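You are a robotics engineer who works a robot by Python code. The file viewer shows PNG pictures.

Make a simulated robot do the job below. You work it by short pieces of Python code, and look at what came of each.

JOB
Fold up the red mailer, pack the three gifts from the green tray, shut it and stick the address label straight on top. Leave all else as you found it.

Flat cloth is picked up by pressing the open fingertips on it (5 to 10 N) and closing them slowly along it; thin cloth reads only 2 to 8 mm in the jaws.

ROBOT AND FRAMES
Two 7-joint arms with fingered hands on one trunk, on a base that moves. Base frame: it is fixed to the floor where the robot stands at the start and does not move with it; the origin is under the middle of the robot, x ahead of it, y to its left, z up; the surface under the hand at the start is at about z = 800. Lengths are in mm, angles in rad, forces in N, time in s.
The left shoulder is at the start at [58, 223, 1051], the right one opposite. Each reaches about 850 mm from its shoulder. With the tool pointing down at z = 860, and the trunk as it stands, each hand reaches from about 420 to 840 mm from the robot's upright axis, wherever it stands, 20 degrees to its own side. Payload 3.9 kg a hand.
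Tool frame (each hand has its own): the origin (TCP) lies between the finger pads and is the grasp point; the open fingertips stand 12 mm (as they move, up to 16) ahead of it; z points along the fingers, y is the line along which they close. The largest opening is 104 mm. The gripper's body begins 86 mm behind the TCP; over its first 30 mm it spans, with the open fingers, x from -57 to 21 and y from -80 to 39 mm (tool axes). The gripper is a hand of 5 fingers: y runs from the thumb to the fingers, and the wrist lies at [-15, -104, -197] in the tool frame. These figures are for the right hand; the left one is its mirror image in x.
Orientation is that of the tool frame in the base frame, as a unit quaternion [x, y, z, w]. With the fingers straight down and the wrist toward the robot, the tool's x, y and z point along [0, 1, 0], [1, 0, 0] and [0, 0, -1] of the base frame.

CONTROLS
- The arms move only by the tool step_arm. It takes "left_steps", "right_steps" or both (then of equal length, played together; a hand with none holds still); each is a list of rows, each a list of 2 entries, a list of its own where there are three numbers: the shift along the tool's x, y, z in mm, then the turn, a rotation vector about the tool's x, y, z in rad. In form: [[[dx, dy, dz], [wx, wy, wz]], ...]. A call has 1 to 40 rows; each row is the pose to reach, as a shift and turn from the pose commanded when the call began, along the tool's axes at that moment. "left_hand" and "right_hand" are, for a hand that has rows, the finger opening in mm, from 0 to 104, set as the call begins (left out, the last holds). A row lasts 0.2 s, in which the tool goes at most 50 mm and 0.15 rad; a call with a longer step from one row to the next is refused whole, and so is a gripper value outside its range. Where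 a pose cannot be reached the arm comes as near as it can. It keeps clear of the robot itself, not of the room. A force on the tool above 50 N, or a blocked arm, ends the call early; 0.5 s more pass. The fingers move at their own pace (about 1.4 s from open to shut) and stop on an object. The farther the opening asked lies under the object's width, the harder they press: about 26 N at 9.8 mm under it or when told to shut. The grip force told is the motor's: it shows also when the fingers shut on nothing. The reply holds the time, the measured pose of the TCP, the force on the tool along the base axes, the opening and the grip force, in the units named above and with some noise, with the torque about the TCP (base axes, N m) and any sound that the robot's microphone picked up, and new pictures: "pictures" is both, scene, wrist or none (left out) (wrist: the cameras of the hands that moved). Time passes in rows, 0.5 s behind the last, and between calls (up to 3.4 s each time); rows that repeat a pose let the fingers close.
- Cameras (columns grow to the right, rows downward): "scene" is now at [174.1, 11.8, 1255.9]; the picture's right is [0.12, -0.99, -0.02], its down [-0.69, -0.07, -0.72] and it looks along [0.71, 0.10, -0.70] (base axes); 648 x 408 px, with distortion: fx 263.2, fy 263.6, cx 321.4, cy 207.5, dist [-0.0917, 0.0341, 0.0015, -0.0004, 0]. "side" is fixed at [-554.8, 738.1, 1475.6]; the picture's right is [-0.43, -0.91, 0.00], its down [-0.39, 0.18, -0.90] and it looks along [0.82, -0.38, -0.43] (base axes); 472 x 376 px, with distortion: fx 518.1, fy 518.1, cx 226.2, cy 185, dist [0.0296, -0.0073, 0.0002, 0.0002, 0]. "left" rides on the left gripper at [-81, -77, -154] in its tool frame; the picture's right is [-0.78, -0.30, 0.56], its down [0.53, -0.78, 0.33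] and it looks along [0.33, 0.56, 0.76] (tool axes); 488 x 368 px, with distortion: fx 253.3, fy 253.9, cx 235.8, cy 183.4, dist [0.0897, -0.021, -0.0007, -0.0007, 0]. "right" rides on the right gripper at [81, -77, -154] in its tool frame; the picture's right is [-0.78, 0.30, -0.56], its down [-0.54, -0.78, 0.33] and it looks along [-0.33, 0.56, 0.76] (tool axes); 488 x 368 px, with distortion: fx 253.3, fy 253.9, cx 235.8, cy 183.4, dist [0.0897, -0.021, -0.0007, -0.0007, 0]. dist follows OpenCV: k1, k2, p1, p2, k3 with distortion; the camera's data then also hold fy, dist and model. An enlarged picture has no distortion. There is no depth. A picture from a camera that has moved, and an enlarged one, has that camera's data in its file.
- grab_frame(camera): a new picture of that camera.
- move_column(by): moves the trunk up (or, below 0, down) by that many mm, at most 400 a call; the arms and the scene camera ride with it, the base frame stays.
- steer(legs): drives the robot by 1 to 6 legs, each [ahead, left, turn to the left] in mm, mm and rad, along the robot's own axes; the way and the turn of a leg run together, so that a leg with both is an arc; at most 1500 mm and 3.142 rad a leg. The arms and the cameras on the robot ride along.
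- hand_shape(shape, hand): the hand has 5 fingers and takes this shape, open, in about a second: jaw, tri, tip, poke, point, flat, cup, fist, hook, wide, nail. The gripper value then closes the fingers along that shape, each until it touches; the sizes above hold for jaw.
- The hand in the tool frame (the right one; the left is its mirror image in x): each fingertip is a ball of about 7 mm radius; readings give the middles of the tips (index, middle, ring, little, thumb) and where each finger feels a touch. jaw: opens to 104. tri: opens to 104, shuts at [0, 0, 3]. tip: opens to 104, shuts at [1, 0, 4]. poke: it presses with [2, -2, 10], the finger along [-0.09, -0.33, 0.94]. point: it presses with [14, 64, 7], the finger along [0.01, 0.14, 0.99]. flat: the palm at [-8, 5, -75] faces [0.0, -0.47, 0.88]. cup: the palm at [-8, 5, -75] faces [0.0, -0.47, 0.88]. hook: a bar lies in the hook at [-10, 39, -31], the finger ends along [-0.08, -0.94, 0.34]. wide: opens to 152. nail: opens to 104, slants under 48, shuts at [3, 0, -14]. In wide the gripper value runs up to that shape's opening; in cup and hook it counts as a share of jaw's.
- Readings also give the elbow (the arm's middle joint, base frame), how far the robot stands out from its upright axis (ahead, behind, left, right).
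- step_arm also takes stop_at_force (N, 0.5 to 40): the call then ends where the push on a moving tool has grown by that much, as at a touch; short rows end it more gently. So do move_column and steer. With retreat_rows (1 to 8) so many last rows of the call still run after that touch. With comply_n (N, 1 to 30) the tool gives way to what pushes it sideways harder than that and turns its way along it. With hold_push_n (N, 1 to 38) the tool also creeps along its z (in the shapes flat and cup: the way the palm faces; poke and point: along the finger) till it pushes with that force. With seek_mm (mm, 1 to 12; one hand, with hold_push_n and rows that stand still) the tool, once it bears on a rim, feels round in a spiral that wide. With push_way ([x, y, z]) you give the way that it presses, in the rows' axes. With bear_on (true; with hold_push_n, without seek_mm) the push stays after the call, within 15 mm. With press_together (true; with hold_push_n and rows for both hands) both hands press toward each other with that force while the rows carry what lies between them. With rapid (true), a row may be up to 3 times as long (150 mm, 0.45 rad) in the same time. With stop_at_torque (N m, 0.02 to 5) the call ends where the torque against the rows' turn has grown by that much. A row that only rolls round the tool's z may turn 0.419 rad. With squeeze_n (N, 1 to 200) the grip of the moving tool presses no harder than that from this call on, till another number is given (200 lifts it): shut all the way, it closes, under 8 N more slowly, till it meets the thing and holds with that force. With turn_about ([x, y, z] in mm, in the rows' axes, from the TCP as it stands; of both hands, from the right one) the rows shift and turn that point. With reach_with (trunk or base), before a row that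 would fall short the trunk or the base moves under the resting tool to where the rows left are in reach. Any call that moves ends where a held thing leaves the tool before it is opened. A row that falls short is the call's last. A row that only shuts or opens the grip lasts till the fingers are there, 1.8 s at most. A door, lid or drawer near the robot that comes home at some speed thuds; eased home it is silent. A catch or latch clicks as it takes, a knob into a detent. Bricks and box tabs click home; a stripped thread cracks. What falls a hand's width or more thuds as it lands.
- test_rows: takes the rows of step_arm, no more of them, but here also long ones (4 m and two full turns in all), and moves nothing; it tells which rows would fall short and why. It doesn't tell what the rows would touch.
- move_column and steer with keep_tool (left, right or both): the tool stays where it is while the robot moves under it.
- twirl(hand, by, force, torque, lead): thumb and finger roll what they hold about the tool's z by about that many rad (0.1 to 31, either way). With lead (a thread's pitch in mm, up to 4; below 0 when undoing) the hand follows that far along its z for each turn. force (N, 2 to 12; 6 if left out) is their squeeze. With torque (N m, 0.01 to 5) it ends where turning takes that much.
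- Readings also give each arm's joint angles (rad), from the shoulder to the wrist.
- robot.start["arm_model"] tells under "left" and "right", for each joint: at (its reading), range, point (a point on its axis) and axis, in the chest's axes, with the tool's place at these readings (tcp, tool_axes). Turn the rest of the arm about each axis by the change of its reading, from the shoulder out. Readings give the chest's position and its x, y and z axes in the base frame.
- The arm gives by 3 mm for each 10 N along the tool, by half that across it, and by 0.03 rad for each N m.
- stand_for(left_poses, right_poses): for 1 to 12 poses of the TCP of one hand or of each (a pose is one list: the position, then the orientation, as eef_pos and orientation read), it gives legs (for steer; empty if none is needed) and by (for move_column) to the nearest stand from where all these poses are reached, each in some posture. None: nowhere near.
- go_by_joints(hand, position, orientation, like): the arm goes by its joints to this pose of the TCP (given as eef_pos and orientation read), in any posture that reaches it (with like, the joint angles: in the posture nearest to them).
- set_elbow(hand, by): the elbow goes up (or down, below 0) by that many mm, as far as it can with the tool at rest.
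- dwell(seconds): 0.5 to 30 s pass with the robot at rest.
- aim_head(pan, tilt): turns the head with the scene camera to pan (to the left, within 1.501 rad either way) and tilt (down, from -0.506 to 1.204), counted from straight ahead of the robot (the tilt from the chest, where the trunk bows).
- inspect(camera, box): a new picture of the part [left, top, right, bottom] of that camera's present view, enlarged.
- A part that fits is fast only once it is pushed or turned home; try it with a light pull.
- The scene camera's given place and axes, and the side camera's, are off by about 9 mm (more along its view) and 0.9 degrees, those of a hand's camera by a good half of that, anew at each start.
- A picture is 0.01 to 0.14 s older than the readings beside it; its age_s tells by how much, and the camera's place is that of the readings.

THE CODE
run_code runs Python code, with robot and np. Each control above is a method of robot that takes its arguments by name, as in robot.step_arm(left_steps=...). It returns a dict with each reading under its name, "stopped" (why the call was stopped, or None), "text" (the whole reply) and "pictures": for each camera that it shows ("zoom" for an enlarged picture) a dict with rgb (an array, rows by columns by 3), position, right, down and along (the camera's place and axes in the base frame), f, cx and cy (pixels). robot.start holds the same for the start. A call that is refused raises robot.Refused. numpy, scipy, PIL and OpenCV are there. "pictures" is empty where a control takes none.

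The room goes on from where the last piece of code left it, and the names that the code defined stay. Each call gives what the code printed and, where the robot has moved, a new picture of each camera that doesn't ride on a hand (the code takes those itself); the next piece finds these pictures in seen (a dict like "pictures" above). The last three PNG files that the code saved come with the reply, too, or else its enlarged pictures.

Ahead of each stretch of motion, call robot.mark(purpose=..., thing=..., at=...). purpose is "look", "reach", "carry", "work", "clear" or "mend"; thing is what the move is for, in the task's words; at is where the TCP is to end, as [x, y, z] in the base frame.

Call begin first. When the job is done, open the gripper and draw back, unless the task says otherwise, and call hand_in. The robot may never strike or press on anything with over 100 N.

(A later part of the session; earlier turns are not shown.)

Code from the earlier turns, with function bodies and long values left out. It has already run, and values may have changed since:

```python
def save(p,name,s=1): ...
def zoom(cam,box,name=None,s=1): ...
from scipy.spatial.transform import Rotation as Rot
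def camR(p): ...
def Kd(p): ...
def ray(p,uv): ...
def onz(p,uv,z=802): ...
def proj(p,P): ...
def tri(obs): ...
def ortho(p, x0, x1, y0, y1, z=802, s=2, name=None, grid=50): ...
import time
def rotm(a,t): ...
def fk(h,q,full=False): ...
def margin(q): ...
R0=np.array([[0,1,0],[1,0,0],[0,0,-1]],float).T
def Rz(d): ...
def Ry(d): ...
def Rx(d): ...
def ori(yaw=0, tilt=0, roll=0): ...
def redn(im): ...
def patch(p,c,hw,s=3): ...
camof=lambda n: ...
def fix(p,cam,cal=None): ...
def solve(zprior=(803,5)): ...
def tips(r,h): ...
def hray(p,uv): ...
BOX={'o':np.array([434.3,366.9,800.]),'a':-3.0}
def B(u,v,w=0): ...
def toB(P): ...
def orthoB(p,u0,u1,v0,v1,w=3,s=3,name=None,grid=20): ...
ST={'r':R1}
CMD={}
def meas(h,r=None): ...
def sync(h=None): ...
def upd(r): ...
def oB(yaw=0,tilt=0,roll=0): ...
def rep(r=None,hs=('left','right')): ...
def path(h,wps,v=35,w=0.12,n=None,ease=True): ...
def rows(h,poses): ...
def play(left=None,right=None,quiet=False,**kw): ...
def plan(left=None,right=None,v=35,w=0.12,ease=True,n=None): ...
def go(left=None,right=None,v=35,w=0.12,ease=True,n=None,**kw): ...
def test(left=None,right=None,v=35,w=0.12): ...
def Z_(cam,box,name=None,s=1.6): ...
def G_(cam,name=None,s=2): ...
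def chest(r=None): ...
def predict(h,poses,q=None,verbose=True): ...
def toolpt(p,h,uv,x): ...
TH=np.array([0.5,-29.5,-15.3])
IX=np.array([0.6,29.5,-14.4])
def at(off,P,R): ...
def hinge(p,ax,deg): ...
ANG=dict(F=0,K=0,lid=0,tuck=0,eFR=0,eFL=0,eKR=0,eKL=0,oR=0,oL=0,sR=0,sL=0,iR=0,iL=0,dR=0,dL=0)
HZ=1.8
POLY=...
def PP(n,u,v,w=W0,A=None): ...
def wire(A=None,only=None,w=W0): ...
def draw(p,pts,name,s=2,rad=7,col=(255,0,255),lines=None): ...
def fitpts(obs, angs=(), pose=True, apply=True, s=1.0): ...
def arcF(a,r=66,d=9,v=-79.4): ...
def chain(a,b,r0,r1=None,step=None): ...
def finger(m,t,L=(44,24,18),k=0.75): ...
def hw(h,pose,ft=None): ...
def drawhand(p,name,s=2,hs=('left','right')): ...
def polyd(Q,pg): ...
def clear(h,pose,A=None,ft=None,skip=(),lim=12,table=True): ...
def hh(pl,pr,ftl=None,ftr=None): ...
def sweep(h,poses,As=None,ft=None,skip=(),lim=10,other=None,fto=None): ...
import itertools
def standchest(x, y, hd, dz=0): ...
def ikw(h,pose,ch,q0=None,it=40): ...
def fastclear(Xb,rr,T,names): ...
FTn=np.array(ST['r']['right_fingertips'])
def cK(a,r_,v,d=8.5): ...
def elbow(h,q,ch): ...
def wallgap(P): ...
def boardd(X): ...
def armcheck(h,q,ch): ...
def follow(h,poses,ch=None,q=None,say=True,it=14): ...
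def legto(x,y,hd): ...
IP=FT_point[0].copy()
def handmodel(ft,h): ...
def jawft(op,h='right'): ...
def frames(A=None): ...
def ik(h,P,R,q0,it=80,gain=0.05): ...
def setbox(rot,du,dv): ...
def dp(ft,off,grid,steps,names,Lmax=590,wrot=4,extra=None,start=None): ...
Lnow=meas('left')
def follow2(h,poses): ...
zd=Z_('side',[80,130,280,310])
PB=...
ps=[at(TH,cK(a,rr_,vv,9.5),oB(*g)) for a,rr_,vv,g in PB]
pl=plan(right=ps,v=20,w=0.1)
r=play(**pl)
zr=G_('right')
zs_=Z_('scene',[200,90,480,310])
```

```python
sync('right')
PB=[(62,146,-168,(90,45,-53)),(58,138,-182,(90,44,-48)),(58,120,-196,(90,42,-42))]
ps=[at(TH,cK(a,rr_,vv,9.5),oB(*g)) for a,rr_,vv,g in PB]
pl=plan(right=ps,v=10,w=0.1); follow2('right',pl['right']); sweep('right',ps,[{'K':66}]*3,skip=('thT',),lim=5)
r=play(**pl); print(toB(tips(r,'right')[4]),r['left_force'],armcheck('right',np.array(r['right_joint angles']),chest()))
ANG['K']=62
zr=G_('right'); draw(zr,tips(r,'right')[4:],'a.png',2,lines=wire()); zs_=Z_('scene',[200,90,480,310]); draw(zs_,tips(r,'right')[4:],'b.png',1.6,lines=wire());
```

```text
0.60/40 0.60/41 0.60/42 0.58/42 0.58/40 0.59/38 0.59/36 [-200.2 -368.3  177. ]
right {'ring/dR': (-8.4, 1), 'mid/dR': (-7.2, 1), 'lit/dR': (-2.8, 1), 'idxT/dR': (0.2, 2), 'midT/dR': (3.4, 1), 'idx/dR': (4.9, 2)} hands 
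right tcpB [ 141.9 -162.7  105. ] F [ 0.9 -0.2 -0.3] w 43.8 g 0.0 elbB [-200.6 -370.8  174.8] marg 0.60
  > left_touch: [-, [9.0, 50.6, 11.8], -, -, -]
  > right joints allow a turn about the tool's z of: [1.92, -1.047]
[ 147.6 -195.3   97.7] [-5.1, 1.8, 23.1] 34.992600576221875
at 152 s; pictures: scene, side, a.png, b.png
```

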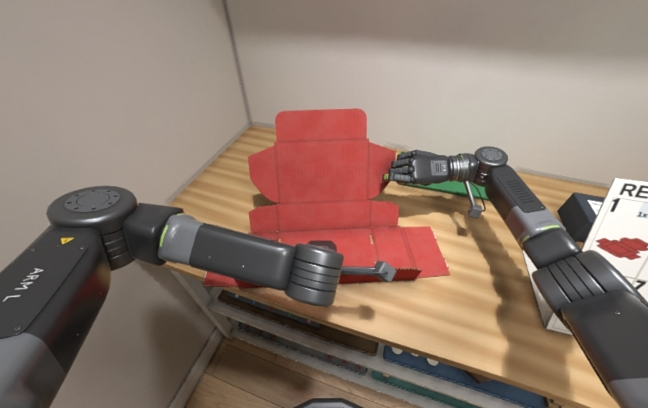

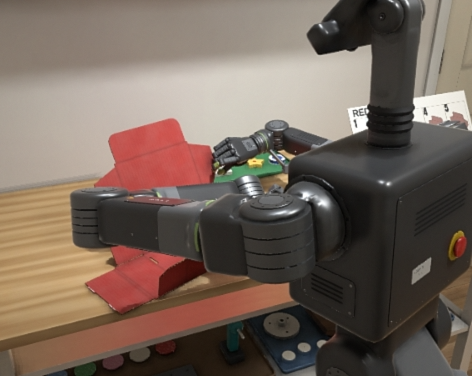

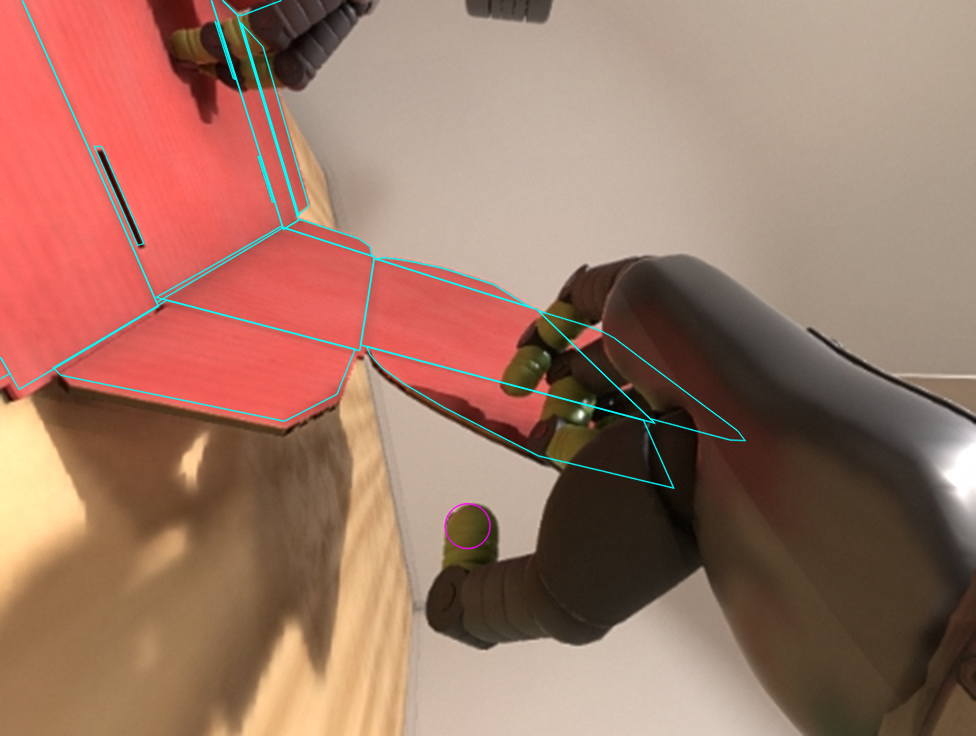

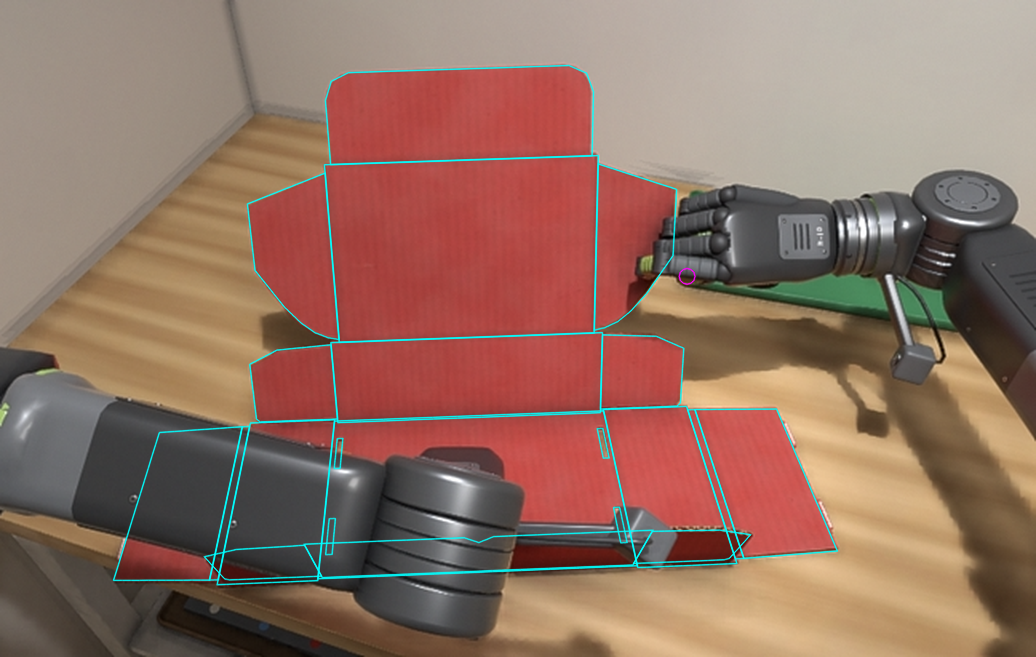

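```python
def cE(n,eps,e,h_,A=None,d=9.5):
    s=1 if n[2]=='L' else -1; t=1 if n[1]=='K' else -1
    return PP(n,t*(76.5+h_),s*(118+e),HZ-d,{**(A or {}),n:eps})
ALL=['K','lid','tuck','dR','dL','eKR','eKL','F','eFR','eFL','oR','sR','iR','oL','sL','iL']
def dp2(h,ft,off,grid,steps,names,start=None,other=None,fto=None,wrot=3,q0=None,dmin=-2,rex=12,tgt=5):
    ch=chest(); sh=toB(ch[0]+ch[1]@np.array([38,-223 if h=='right' else 223,0]))
    Am,nm=handmodel(ft,h); As=Am[np.linalg.norm(Am[:,:3]-off,axis=1)>rex]
    RS=np.array([ori(*g) for g in grid]); QS=Rot.from_matrix(RS).as_quat(); Dq=2*np.arccos(np.clip(np.abs(QS@QS.T),0,1))
    if other is not None: XO,rO,_=hw('left' if h=='right' else 'right',other,fto); XO=toB(XO)[::2]; rO=rO[::2]
    q0=np.array(ST['r'][h+'_joint angles']) if q0 is None else q0; C=[];INFO=[]
    for A,cW in steps:
        T=frames(A); c=toB(cW); cs=[];inf=[]
        for g,Rm in zip(grid,RS):
            Xb=(As[:,:3]-off)@Rm.T+c; cost=99; I=None
            if 230<np.linalg.norm(Xb[0]-sh)<605 and Xb[0,2]>60:
                d=fastclear(Xb,As[:,3],T,names).min()
                if d>dmin:
                    hd=99 if other is None else (np.linalg.norm(Xb[::2,None]-XO,axis=2)-As[::2,3,None]-rO).min()
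                    if hd>5:
                        q,m=ikw(h,at(off,cW,oB(*g)),ch,q0,25)
                        if m>0.05:
                            gp=armcheck(h,q,ch); ew=elbow(h,q,ch)[2]-800
                            cost=max(0,tgt-d)*0.05+max(0,0.3-m)*2+max(0,40-gp)*0.03+max(0,25-hd)*0.04+max(0,130-ew)*0.01; I=(round(float(d),1),round(float(m),2),round(gp),round(float(hd)),round(ew))
            cs.append(cost);inf.append(I)
        C.append(cs);INFO.append(inf)
    C=np.array(C); acc=C[0].copy(); bk=[]
    if start is not None: acc+=wrot*0.3*(2*np.arccos(np.clip(np.abs(QS@Rot.from_matrix(Rz(-BOX['a'])@start).as_quat()),0,1)))**2
    for i in range(1,len(C)):
        M=acc[:,None]+wrot*Dq**2; bk.append(M.argmin(0)); acc=M.min(0)+C[i]
    j=acc.argmin(); seq=[j]
    for b in bk[::-1]: j=b[j]; seq.append(j)
    out=[]
    for i,j in enumerate(seq[::-1]): print(steps[i][0],toB(steps[i][1]),grid[j],INFO[i][j]); out.append(at(off,steps[i][1],oB(*grid[j])))
    return out
t0=time.time()
stK=[({'eKR':e,'K':k},cE('eKR',e,59,47,{'K':k})) for e,k in [(0,62),(25,72),(50,72),(75,68),(100,62),(122,60),(140,58)]]
gE=list(itertools.product(range(45,136,15),range(0,51,10),range(-45,16,15)))
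psK=dp2('right',FTn,TH,gE,stK,['K','lid','dR','eKR','F','eFR'],start=meas('right')[1],other=meas('left')); print(time.time()-t0)
stF=[({'eFR':e,'F':k},cE('eFR',e,59,47,{'F':k})) for e,k in [(0,79),(25,84),(50,84),(75,80),(100,79),(122,76),(140,72)]]
ANG['eKR']=70
psF=dp2('right',FTn,TH,list(itertools.product(range(0,136,15),range(0,41,10),range(-30,31,15))),stF,['K','lid','dR','eKR','F','eFR'],other=meas('left')); ANG['eKR']=0
```

```text
{'eKR': 0, 'K': 62} [ 107.  -177.    38.8] (120, 20, -30) (2.5, 0.39, 53, 128, 193)
{'eKR': 25, 'K': 72} [  75.5 -175.5   51.5] (120, 20, -15) (5.5, 0.32, 53, 113, 204)
{'eKR': 50, 'K': 72} [  53.8 -163.2   58.6] (120, 20, -15) (9.5, 0.38, 43, 94, 196)
{'eKR': 75, 'K': 68} [  43.5 -142.4   65.8] (120, 20, -15) (11.6, 0.43, 42, 71, 193)
{'eKR': 100, 'K': 62} [  45.8 -117.1   71.4] (120, 20, -15) (10.2, 0.46, 47, 52, 194)
{'eKR': 122, 'K': 60} [ 52.3 -94.8  70. ] (120, 20, -15) (7.6, 0.48, 55, 42, 194)
{'eKR': 140, 'K': 58} [ 63.1 -78.9  65.6] (120, 20, -15) (4.8, 0.49, 68, 43, 196)
15.467166900634766
{'eFR': 0, 'F': 79} [ -94.8 -177.    46.1] (60, 30, 15) (5.6, 0.52, 53, 98, 210)
{'eFR': 25, 'F': 84} [ -65.2 -175.5   50.2] (60, 30, 15) (9.9, 0.61, 44, 99, 201)
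{'eFR': 50, 'F': 84} [ -42.5 -163.2   52.6] (60, 30, 15) (11.7, 0.67, 42, 93, 193)
{'eFR': 75, 'F': 80} [ -31.  -142.4   57.6] (60, 30, 15) (10.8, 0.69, 49, 80, 191)
{'eFR': 100, 'F': 79} [ -26.8 -117.1   59.3] (60, 30, 15) (9.9, 0.68, 57, 63, 190)
{'eFR': 122, 'F': 76} [-34.4 -94.8  60.7] (60, 30, 15) (6.3, 0.64, 65, 43, 193)
{'eFR': 140, 'F': 72} [-48.  -78.9  60.5] (60, 30, 15) (2.8, 0.58, 73, 22, 198)
at 152 s; pictures: none, as the robot has not moved
```

```python
sync('right')
pre=[at(TH,B(136,-200,68),oB(105,32,-36)),at(TH,cE('eKR',-6,60,47,{'K':62}),oB(118,22,-28))]
psK=[at(TH,c,oB(*g)) for (A,c),g in zip(stK,[(120,20,-27),(120,20,-19),(120,20,-15),(118,20,-15),(116,21,-15),(114,22,-15),(112,23,-15)])]
pl=plan(right=pre,v=20,w=0.1); sweep('right',pl['right'],lim=6); follow2('right',pl['right'])
sweep('right',psK,[A for A,c in stK],skip=('thT',),lim=5,other=meas('left'))
robot.mark(purpose='reach',thing='right back ear of the red mailer',at=pre[-1][0].tolist())
r=play(**pl)
robot.mark(purpose='work',thing='fold in the right back ear of the red mailer',at=psK[-1][0].tolist())
r=go(right=psK,v=14); print(toB(tips(r,'right')[4]),r['left_force'],armcheck('right',np.array(r['right_joint angles']),chest()))
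ANG.update(K=58,eKR=140)
zr=G_('right'); draw(zr,tips(r,'right')[4:],'a.png',2,lines=wire()); zs_=Z_('scene',[280,150,460,290]); draw(zs_,tips(r,'right')[4:],'b.png',1.6,lines=wire());
```

```text
right {'lit/dR': (0.0, 4), 'ring/dR': (1.9, 1), 'mid/eKR': (2.8, 5), 'ring/eKR': (3.0, 5), 'mid/dR': (5.9, 0)} hands 
0.53/39 0.46/44 0.39/53 0.36/58 0.36/61 0.36/63 [-170.3 -334.5  198.4]
right {'th/eKR': (2.2, 0), 'lit/dR': (3.8, 0), 'ring/eKR': (4.8, 0)} hands (46, 'palm', 'idx', 5)
right tcpB [  99.4 -145.3   33.8] F [ 0.4  0.1 -0.1] w 43.8 g 0.1 elbB [-168.7 -336.1  201.5] marg 0.37
  > left_touch: [-, [8.5, 50.8, 12.8], -, -, -]
  > right joints allow a turn about the tool's z of: [1.571, -0.873]
right tcpB [ 52.1 -49.5  64.2] F [ 0.8 -1.6  0.5] w 43.8 g 0.1 elbB [-180.1 -338.   183.3] marg 0.59
  > left_touch: [-, [9.8, 52.7, 12.0], -, -, -]
  > right_touch: [-, -, -, -, [-3.1, -23.4, -6.4]]
  > right joints allow a turn about the tool's z of: [1.047, -1.571]
[ 63.8 -81.2  66.1] [-6.5, 1.0, 23.4] 56.6540204191501
at 157 s; pictures: scene, side, a.png, b.png
```

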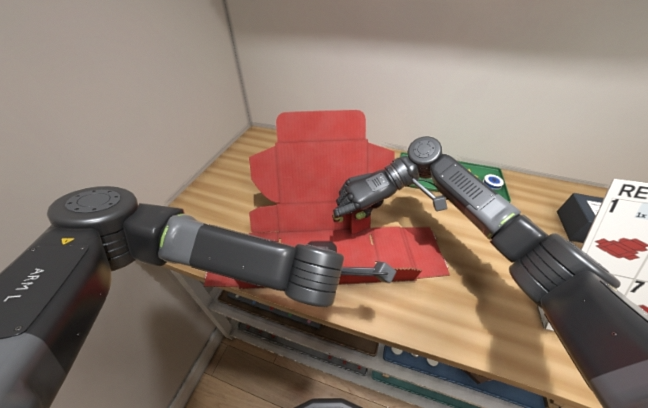

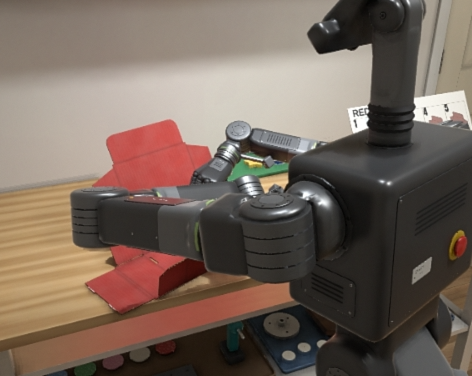

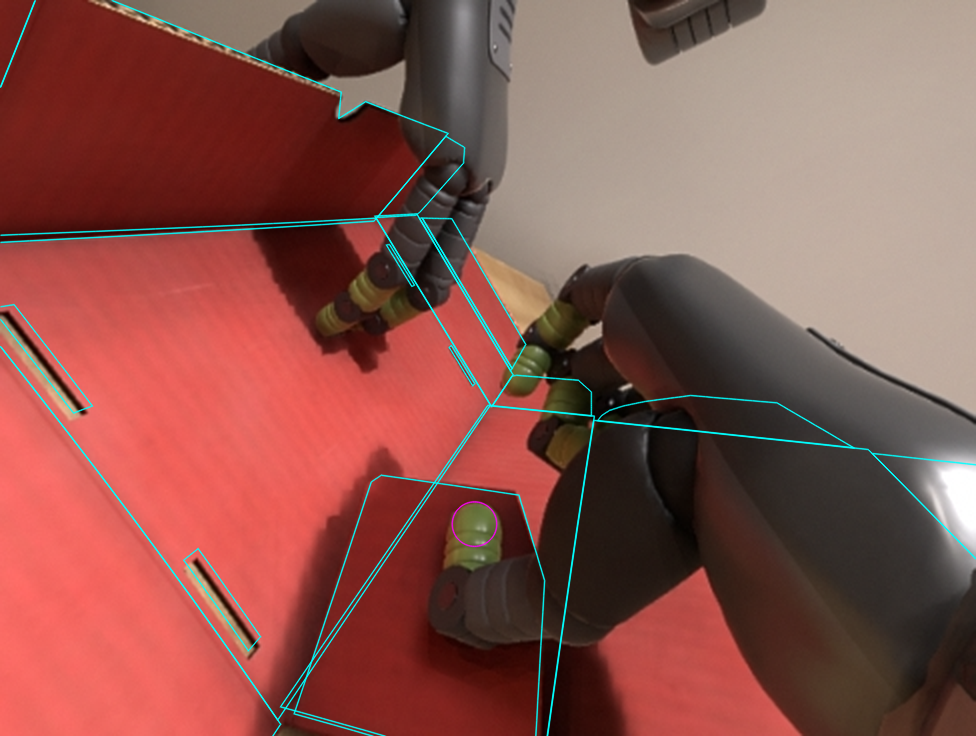

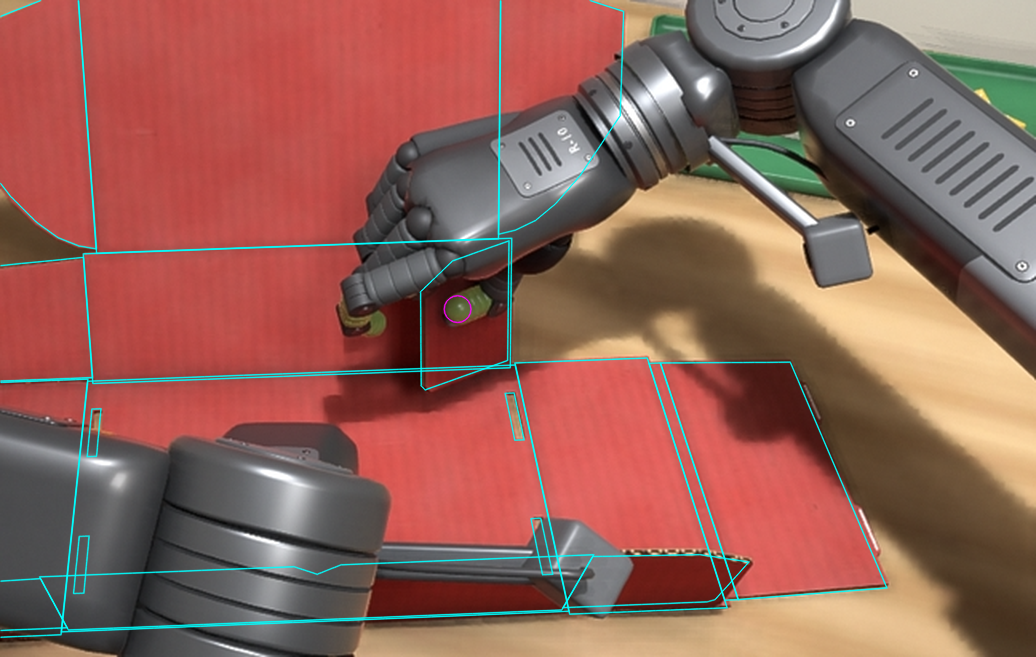

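```python
sync('right')
ANG.update(K=60,eKR=72)
back=[at(TH,cE('eKR',e,60,47,{'K':60}),oB(*g)) for e,g in [(118,(110,22,-13)),(95,(104,23,-10)),(70,(96,25,-5))]]
mid=[at(TH,B(10,-185,58),oB(80,27,3)),at(TH,B(-60,-208,50),oB(64,28,10)),at(TH,B(-100,-202,47),oB(56,28,12)),at(TH,cE('eFR',-5,60,47,{'F':79}),oB(55,28,12))]
pl=plan(right=back+mid,v=26,w=0.1); sweep('right',pl['right'][4:],lim=6); follow2('right',pl['right'])
stF=[({'eFR':e,'F':k},cE('eFR',e,59,46,{'F':k})) for e,k in [(0,80),(25,85),(50,85),(75,81),(100,78),(122,75),(142,72)]]
psF=[at(TH,c,oB(*g)) for (A,c),g in zip(stF,[(55,28,12),(56,29,13),(58,30,15),(60,30,15),(60,30,15),(62,30,15),(64,30,15)])]
sweep('right',psF,[A for A,c in stF],skip=('thT',),lim=5,other=meas('left'))
```

```text
right {'mid/eKR': (1.5, 1), 'thT/eKR': (4.5, 0)} hands 
0.61/48 0.63/43 0.65/41 0.66/40 0.69/39 0.75/38 0.77/30 0.76/23 0.75/19 0.73/18 0.72/23 0.63/32 0.52/46 0.46/56 0.44/71 [-383.1 -513.3  223. ]
right {'th/eFR': (1.6, 6)} hands (16, 'palm', 'idx', 6)
at 157 s; pictures: none, as the robot has not moved
```

```python
import inspect as _insp
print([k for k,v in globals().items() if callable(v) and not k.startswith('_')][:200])
print(BOX, ANG)
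for h in ('left','right'):
    print(h, np.round(CMD[h][0],1), np.round(toB(CMD[h][0]),1))
print(type(pl), {k:(len(v) if hasattr(v,'__len__') else v) for k,v in pl.items()})
print(len(psF))
p=G_('scene','s.png')
```

```text
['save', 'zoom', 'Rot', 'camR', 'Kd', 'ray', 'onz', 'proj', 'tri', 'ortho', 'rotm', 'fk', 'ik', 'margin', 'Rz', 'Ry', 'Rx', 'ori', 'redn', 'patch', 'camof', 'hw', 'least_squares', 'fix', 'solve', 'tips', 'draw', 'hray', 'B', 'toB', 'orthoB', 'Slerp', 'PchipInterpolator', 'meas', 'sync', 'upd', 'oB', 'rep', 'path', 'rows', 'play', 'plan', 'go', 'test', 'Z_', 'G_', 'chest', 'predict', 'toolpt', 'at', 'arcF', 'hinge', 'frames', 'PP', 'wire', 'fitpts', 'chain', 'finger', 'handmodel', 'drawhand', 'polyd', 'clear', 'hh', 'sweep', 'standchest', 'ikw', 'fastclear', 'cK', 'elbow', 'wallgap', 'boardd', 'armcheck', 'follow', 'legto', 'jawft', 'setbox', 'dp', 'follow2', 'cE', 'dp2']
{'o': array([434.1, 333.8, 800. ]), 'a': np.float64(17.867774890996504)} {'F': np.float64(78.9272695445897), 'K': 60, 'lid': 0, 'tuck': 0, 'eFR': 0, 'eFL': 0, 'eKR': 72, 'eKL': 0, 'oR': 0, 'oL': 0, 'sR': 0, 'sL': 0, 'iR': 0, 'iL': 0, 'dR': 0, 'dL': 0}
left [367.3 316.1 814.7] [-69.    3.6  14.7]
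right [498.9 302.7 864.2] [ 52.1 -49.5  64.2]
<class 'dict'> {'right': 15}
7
at 157 s; pictures: s.png
```

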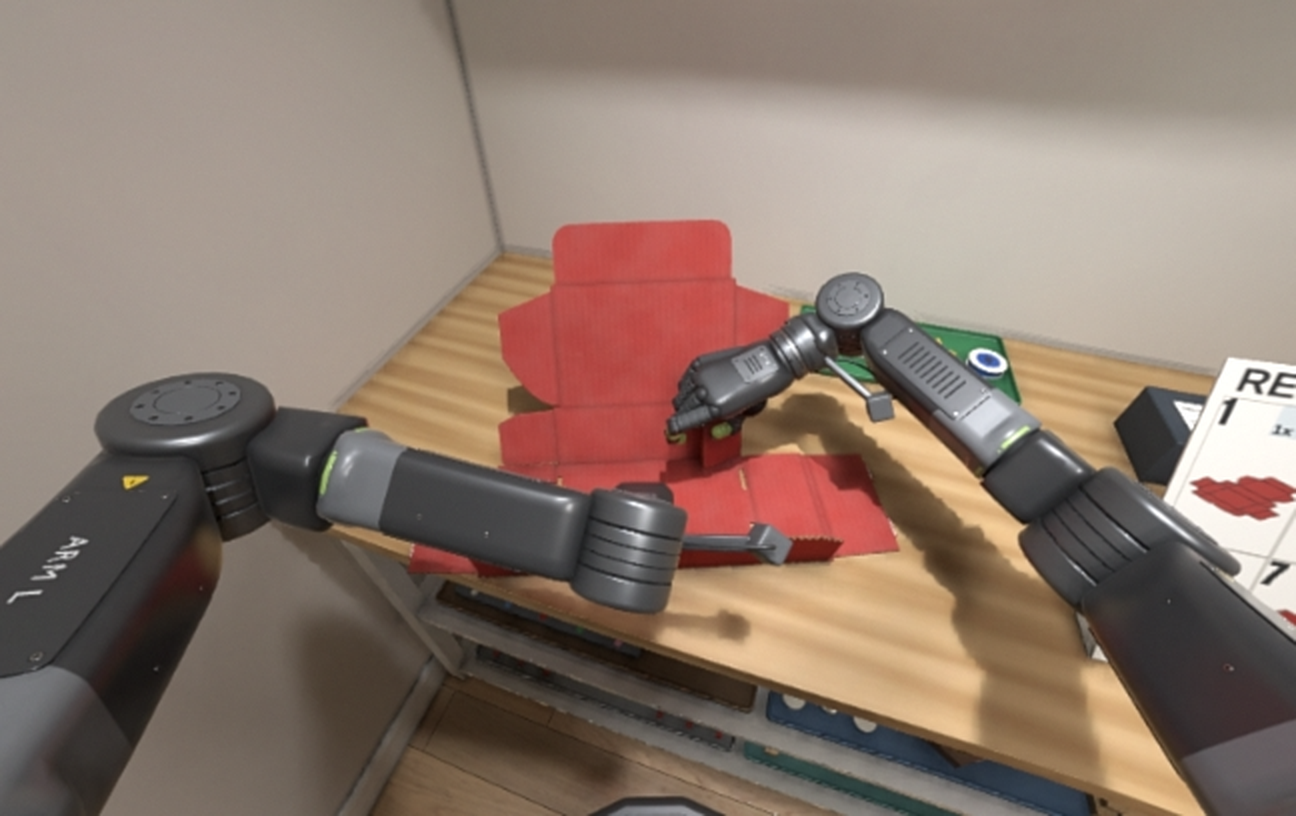

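```python
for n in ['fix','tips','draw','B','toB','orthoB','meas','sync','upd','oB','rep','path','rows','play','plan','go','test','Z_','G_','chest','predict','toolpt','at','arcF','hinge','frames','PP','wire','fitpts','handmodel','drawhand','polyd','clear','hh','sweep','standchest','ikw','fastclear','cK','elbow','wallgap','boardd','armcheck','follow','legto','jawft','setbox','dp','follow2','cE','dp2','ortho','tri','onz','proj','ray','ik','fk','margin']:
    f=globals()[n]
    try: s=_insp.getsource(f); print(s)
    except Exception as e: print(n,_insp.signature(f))
print('back',[(np.round(toB(P+R@TH),0)) for P,R in back])
print('mid',[(np.round(toB(P+R@TH),0)) for P,R in mid])
print('psF',[(np.round(toB(P+R@TH),0)) for P,R in psF])
print(TH,IX,IP)
print(POLY.keys())
```

```text
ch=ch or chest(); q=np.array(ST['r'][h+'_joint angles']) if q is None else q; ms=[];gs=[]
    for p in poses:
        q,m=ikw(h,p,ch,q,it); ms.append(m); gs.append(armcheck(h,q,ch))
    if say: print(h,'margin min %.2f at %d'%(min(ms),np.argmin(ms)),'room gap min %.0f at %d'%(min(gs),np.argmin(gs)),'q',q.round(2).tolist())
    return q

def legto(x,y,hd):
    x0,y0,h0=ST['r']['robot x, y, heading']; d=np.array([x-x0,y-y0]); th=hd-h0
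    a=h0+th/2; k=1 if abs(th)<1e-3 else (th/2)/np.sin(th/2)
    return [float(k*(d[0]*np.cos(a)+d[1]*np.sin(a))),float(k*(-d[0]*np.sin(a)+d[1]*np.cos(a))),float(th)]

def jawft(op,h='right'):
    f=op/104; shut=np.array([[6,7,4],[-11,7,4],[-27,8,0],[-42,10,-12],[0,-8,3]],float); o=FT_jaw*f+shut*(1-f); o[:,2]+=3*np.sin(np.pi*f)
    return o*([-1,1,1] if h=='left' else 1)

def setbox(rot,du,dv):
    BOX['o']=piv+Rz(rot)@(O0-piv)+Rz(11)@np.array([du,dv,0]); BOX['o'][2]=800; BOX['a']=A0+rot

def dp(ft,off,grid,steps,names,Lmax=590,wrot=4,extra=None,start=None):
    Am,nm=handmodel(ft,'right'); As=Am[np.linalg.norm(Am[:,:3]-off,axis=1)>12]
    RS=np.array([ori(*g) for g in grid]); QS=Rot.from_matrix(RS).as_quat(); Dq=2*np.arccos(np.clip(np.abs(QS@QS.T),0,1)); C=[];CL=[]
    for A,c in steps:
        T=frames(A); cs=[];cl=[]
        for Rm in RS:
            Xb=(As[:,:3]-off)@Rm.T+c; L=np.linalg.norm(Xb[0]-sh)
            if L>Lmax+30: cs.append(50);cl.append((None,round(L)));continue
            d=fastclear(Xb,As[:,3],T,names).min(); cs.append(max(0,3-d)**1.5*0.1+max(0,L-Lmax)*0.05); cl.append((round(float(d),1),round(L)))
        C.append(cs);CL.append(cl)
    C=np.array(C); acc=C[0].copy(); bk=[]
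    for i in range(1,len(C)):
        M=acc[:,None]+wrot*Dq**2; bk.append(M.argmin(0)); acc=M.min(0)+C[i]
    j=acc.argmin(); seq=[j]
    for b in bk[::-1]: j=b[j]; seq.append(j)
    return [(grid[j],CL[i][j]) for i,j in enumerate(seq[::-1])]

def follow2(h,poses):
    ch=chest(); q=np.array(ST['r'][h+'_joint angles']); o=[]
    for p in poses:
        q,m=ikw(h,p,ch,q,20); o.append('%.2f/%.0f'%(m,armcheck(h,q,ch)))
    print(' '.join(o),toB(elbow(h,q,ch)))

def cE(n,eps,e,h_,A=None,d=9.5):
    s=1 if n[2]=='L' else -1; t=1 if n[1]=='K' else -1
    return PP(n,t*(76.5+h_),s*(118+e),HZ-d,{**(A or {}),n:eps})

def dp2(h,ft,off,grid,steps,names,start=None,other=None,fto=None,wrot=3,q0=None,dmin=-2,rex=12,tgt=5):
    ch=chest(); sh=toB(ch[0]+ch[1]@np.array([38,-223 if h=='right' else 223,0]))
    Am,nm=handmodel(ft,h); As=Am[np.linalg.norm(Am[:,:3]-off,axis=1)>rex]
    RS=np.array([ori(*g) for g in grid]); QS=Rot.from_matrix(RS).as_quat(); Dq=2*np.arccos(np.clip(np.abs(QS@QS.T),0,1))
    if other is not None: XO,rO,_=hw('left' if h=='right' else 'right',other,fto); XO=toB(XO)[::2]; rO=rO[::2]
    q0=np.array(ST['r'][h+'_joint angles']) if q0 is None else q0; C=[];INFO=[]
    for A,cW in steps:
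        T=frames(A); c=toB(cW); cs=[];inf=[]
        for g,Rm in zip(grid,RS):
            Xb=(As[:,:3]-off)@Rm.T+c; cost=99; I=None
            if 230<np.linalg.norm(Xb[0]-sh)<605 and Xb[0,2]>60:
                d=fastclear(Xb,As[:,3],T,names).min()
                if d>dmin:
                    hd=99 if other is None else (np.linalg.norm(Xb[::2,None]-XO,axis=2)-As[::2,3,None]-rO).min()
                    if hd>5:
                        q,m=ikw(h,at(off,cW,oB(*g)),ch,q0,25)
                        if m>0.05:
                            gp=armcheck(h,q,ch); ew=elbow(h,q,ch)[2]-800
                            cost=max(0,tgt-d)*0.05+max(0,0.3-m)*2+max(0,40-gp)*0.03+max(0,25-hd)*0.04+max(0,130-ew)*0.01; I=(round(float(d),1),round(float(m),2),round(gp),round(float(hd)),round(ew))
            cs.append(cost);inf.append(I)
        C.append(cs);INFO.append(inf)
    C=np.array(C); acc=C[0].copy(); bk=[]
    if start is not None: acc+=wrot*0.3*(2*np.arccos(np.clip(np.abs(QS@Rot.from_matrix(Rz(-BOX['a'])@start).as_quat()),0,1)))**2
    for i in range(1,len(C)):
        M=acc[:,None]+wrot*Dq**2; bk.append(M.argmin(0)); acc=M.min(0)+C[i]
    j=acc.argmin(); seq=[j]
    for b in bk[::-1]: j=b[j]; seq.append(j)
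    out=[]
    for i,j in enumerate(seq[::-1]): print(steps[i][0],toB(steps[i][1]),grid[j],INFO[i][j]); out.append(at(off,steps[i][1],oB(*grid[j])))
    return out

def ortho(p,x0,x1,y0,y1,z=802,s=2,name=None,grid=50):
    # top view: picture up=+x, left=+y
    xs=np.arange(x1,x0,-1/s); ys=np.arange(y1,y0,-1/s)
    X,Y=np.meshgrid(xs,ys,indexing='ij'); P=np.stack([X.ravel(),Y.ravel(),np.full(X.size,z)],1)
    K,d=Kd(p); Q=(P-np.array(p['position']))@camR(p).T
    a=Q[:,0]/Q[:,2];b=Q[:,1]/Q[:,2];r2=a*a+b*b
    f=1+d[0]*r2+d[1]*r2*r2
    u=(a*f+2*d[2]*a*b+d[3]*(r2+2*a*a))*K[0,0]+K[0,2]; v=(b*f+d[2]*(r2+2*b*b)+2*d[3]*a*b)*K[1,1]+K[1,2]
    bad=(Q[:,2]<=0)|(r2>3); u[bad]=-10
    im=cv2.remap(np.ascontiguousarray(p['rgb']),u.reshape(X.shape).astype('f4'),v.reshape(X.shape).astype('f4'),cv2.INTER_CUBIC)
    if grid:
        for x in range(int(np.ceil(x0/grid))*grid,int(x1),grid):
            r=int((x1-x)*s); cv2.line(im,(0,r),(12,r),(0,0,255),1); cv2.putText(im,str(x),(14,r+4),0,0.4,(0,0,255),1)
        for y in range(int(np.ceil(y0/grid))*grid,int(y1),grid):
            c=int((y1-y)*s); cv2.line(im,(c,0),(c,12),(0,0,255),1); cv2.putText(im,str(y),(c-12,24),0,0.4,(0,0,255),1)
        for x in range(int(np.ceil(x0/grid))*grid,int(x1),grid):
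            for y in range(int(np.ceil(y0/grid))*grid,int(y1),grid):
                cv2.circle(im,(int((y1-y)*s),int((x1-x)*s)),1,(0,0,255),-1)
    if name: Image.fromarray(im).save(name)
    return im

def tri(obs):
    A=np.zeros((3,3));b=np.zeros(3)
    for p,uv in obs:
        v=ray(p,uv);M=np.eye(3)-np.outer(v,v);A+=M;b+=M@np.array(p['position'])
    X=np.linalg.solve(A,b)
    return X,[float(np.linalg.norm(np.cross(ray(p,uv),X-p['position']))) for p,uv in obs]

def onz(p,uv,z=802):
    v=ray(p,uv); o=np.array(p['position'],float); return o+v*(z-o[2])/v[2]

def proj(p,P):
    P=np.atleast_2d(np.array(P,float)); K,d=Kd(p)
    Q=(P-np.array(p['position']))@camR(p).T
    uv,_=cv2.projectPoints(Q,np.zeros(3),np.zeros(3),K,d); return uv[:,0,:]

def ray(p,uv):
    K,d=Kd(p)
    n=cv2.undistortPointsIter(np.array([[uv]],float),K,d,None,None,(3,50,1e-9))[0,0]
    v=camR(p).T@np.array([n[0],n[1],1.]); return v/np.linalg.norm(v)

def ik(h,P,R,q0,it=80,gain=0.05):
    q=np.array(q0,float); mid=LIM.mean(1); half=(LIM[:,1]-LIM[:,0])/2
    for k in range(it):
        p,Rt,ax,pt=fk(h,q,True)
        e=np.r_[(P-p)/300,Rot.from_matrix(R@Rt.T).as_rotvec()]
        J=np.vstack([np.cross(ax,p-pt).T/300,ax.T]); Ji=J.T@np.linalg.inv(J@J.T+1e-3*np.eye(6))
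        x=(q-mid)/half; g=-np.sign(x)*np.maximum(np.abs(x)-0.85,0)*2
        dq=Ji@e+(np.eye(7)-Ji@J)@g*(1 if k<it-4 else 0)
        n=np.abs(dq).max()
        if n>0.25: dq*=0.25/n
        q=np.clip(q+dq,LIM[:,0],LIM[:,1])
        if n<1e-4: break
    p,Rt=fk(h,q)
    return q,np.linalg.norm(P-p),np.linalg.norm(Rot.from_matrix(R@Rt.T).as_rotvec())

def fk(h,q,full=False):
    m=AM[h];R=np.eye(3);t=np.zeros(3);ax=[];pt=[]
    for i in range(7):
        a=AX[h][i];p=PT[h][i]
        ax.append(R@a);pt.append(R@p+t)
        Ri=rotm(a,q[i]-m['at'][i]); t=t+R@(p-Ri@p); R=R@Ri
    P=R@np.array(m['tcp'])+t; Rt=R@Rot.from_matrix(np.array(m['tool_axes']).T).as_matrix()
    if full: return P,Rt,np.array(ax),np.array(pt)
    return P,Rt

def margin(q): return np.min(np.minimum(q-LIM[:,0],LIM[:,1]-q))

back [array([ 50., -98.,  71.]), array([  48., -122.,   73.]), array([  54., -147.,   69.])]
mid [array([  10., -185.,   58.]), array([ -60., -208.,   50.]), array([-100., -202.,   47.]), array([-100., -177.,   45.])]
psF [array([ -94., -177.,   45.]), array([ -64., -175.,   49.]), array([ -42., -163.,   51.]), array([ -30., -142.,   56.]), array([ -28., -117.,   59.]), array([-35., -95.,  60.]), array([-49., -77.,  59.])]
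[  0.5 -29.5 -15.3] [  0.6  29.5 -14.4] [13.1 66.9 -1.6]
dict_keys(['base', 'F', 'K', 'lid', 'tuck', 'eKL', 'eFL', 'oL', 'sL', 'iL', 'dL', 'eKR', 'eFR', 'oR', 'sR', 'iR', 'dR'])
at 157 s; pictures: none, as the robot has not moved
```

```python
follow2('right',pl['right']); follow2('right',psF)
def eul(R):
    M=Rz(-BOX['a'])@R@R0.T
    # M=Rz(yaw)Rx(roll)Ry(-tilt)
    a=Rot.from_matrix(M).as_euler('ZXY',degrees=True); return np.round([a[0],-a[2],a[1]],0)
for P,R in back+mid+psF: print(np.round(toB(P+R@TH)),eul(R))
print(ST['r'].keys())
```

```text
0.61/48 0.63/43 0.65/41 0.66/40 0.69/39 0.75/38 0.77/30 0.76/23 0.75/19 0.73/18 0.72/23 0.63/32 0.52/46 0.46/56 0.44/71 [-383.1 -513.3  223. ]
0.46/68 0.57/53 0.67/44 0.70/48 0.69/57 0.66/63 0.63/68 [-291.8 -450.5  168. ]
[ 50. -98.  71.] [110.  22. -13.]
[  48. -122.   73.] [104.  23. -10.]
[  54. -147.   69.] [96. 25. -5.]
[  10. -185.   58.] [80. 27.  3.]
[ -60. -208.   50.] [64. 28. 10.]
[-100. -202.   47.] [56. 28. 12.]
[-100. -177.   45.] [55. 28. 12.]
[ -94. -177.   45.] [55. 28. 12.]
[ -64. -175.   49.] [56. 29. 13.]
[ -42. -163.   51.] [58. 30. 15.]
[ -30. -142.   56.] [60. 30. 15.]
[ -28. -117.   59.] [60. 30. 15.]
[-35. -95.  60.] [62. 30. 15.]
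[-49. -77.  59.] [64. 30. 15.]
dict_keys(['stopped', 'text', 't', 'left_eef_pos', 'left_orientation', 'left_force', 'left_still pressing with', 'left_moment', 'left_gripper_width', 'left_grip_force', 'left_shape', 'left_fingertips', 'left_touch', 'left_joint angles', 'left_elbow', 'right_eef_pos', 'right_orientation', 'right_force', 'right_moment', 'right_gripper_width', 'right_grip_force', 'right_shape', 'right_fingertips', 'right_touch', 'right_joint angles', 'right_elbow', "right joints allow a turn about the tool's z of", 'trunk travel left (down, up)', 'robot x, y, heading', 'stands out', 'chest position', 'chest axes', 'head pan, tilt', 'stops so far', 'pictures'])
at 157 s; pictures: none, as the robot has not moved
```

```python
mid2=[at(TH,B(10,-163,76),oB(78,26,4)),at(TH,B(-60,-177,84),oB(62,28,10)),at(TH,B(-103,-179,76),oB(55,28,12)),at(TH,B(-103,-177,48),oB(55,28,12))]
pl2=plan(right=back+mid2,v=26)
follow2('right',pl2['right'])
sweep('right',pl2['right'][4:],ft=FTn,other=meas('left'),lim=14)
print([np.round(toB(P+R@TH)).tolist() for P,R in pl2['right']])
```

```text
0.61/48 0.63/43 0.65/41 0.67/40 0.73/38 0.80/38 0.81/36 0.82/38 0.74/44 0.60/55 0.48/68 0.39/81 0.39/80 0.42/74 [-385.4 -514.5  225.4]
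right {'mid/eFR': (4.4, 9), 'thT/eKR': (6.1, 0), 'thT/eFR': (6.1, 8), 'mid/eKR': (6.8, 0), 'ring/eKR': (10.3, 0), 'th/eFR': (10.5, 8), 'th/eKR': (11.6, 0), 'idxT/eFR': (13.4, 9), 'ring/eFR': (13.6, 9), 'midT/eFR': (13.6, 9)} hands (88, 'cam', 'palm', 7)
[[52.0, -94.0, 70.0], [48.0, -111.0, 72.0], [49.0, -128.0, 72.0], [54.0, -144.0, 70.0], [49.0, -153.0, 69.0], [36.0, -157.0, 71.0], [19.0, -161.0, 75.0], [-1.0, -166.0, 78.0], [-27.0, -172.0, 82.0], [-54.0, -176.0, 84.0], [-79.0, -179.0, 83.0], [-100.0, -179.0, 78.0], [-103.0, -179.0, 68.0], [-103.0, -177.0, 48.0]]
at 157 s; pictures: none, as the robot has not moved
```

```python
mid2=[at(TH,B(10,-164,78),oB(78,26,4)),at(TH,B(-60,-179,90),oB(62,28,10)),at(TH,B(-104,-182,82),oB(55,28,12)),at(TH,B(-104,-177,47),oB(55,28,12))]
pl2=plan(right=back+mid2,v=26)
sweep('right',pl2['right'][4:],ft=FTn,other=meas('left'),lim=14)
robot.mark(purpose='reach',thing='front-right ear of the red mailer',at=pl2['right'][-1][0].tolist())
r=play(**pl2); rep(r,['left'])
p=Z_('scene',[200,130,500,330],'z.png')
draw(p,[],'z.png',1.6,lines=wire())
```

```text
right {'mid/eFR': (3.1, 9), 'thT/eKR': (6.6, 0), 'mid/eKR': (6.7, 0), 'thT/eFR': (8.1, 8), 'ring/eKR': (10.6, 0), 'th/eKR': (12.1, 0), 'th/eFR': (12.2, 9), 'idxT/eFR': (12.2, 9), 'ring/eFR': (12.3, 9), 'midT/eFR': (12.6, 9)} hands (88, 'cam', 'palm', 7)
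right tcpB [ -85.7 -149.    46.5] F [-0.3 -0.2 -0.4] w 44.0 g 0.1 elbB [-380.8 -514.7  229.5] marg 0.41
  > left_touch: [-, [9.2, 50.8, 11.4], -, -, -]
  > right joints allow a turn about the tool's z of: [0.0, -3.142]
left tcpB [-72.4   3.2  15.3] F [-5.   2.5 21.1] w 86.6 g 0.1 elbB [-117.2  320.7  261.5] marg 0.43
  > left_touch: [-, [9.2, 50.8, 11.4], -, -, -]
  > right joints allow a turn about the tool's z of: [0.0, -3.142]
at 160 s; pictures: scene, side, z.png
```

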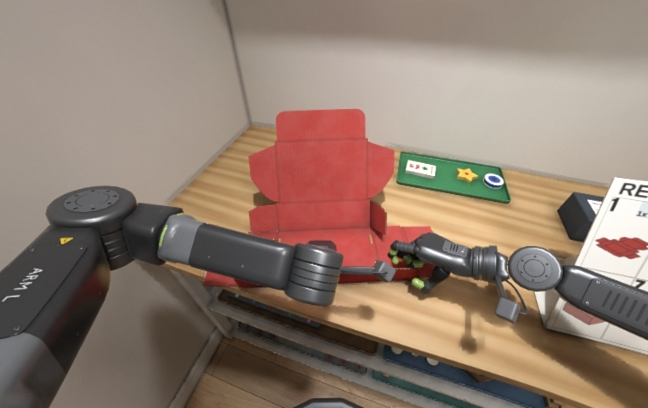

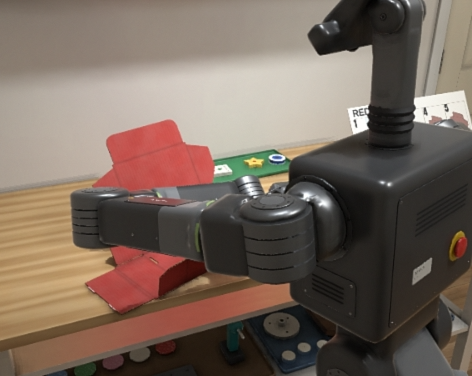

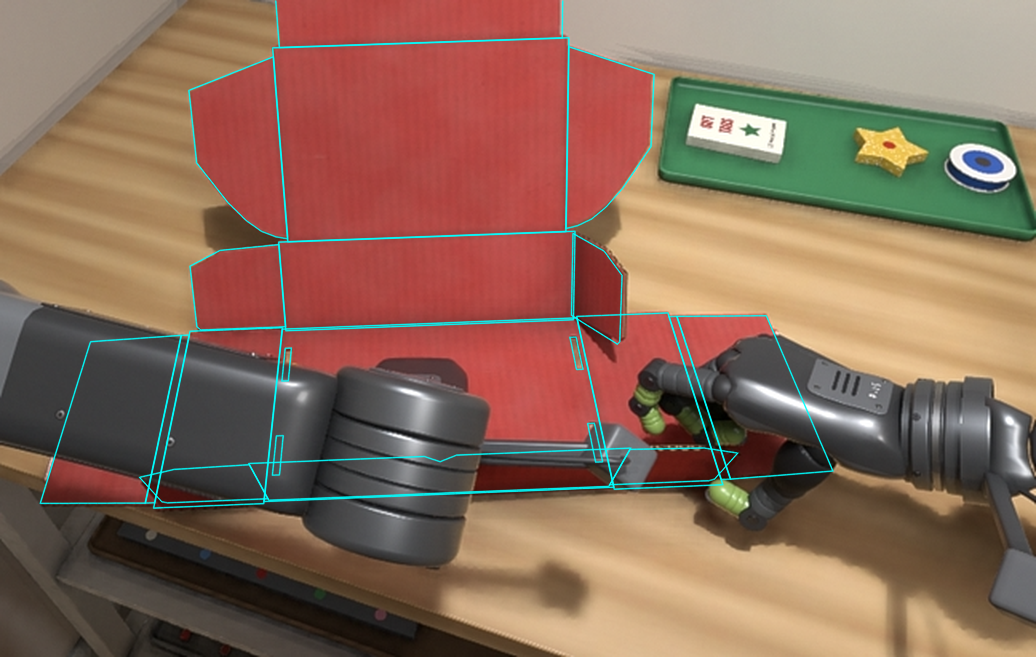

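```python
robot.mark(purpose='work',thing='front-right ear of the red mailer',at=psF[-1][0].tolist())
r=go(right=psF,v=14); rep(r,['left'])
p=Z_('scene',[250,170,470,320],'z.png')
draw(p,[],'z.png',1.6,lines=wire({'eFR':142}))
p2=G_('right','r.png')
```

```text
right tcpB [-33.  -48.2  61.5] F [ 0.7 -0.8  0. ] w 44.1 g 0.1 elbB [-287.2 -453.7  176.9] marg 0.61
  > left_touch: [-, [9.2, 51.2, 11.0], -, -, -]
  > right_touch: [-, -, -, -, [7.4, -34.4, -8.1]]
  > right joints allow a turn about the tool's z of: [0.0, -2.967]
left tcpB [-71.3   2.8  14.5] F [-4.8  3.1 21.3] w 86.2 g 0.0 elbB [-121.   319.9  261.9] marg 0.44
  > left_touch: [-, [9.2, 51.2, 11.0], -, -, -]
  > right_touch: [-, -, -, -, [7.4, -34.4, -8.1]]
  > right joints allow a turn about the tool's z of: [0.0, -2.967]
at 164 s; pictures: scene, side, z.png, r.png
```

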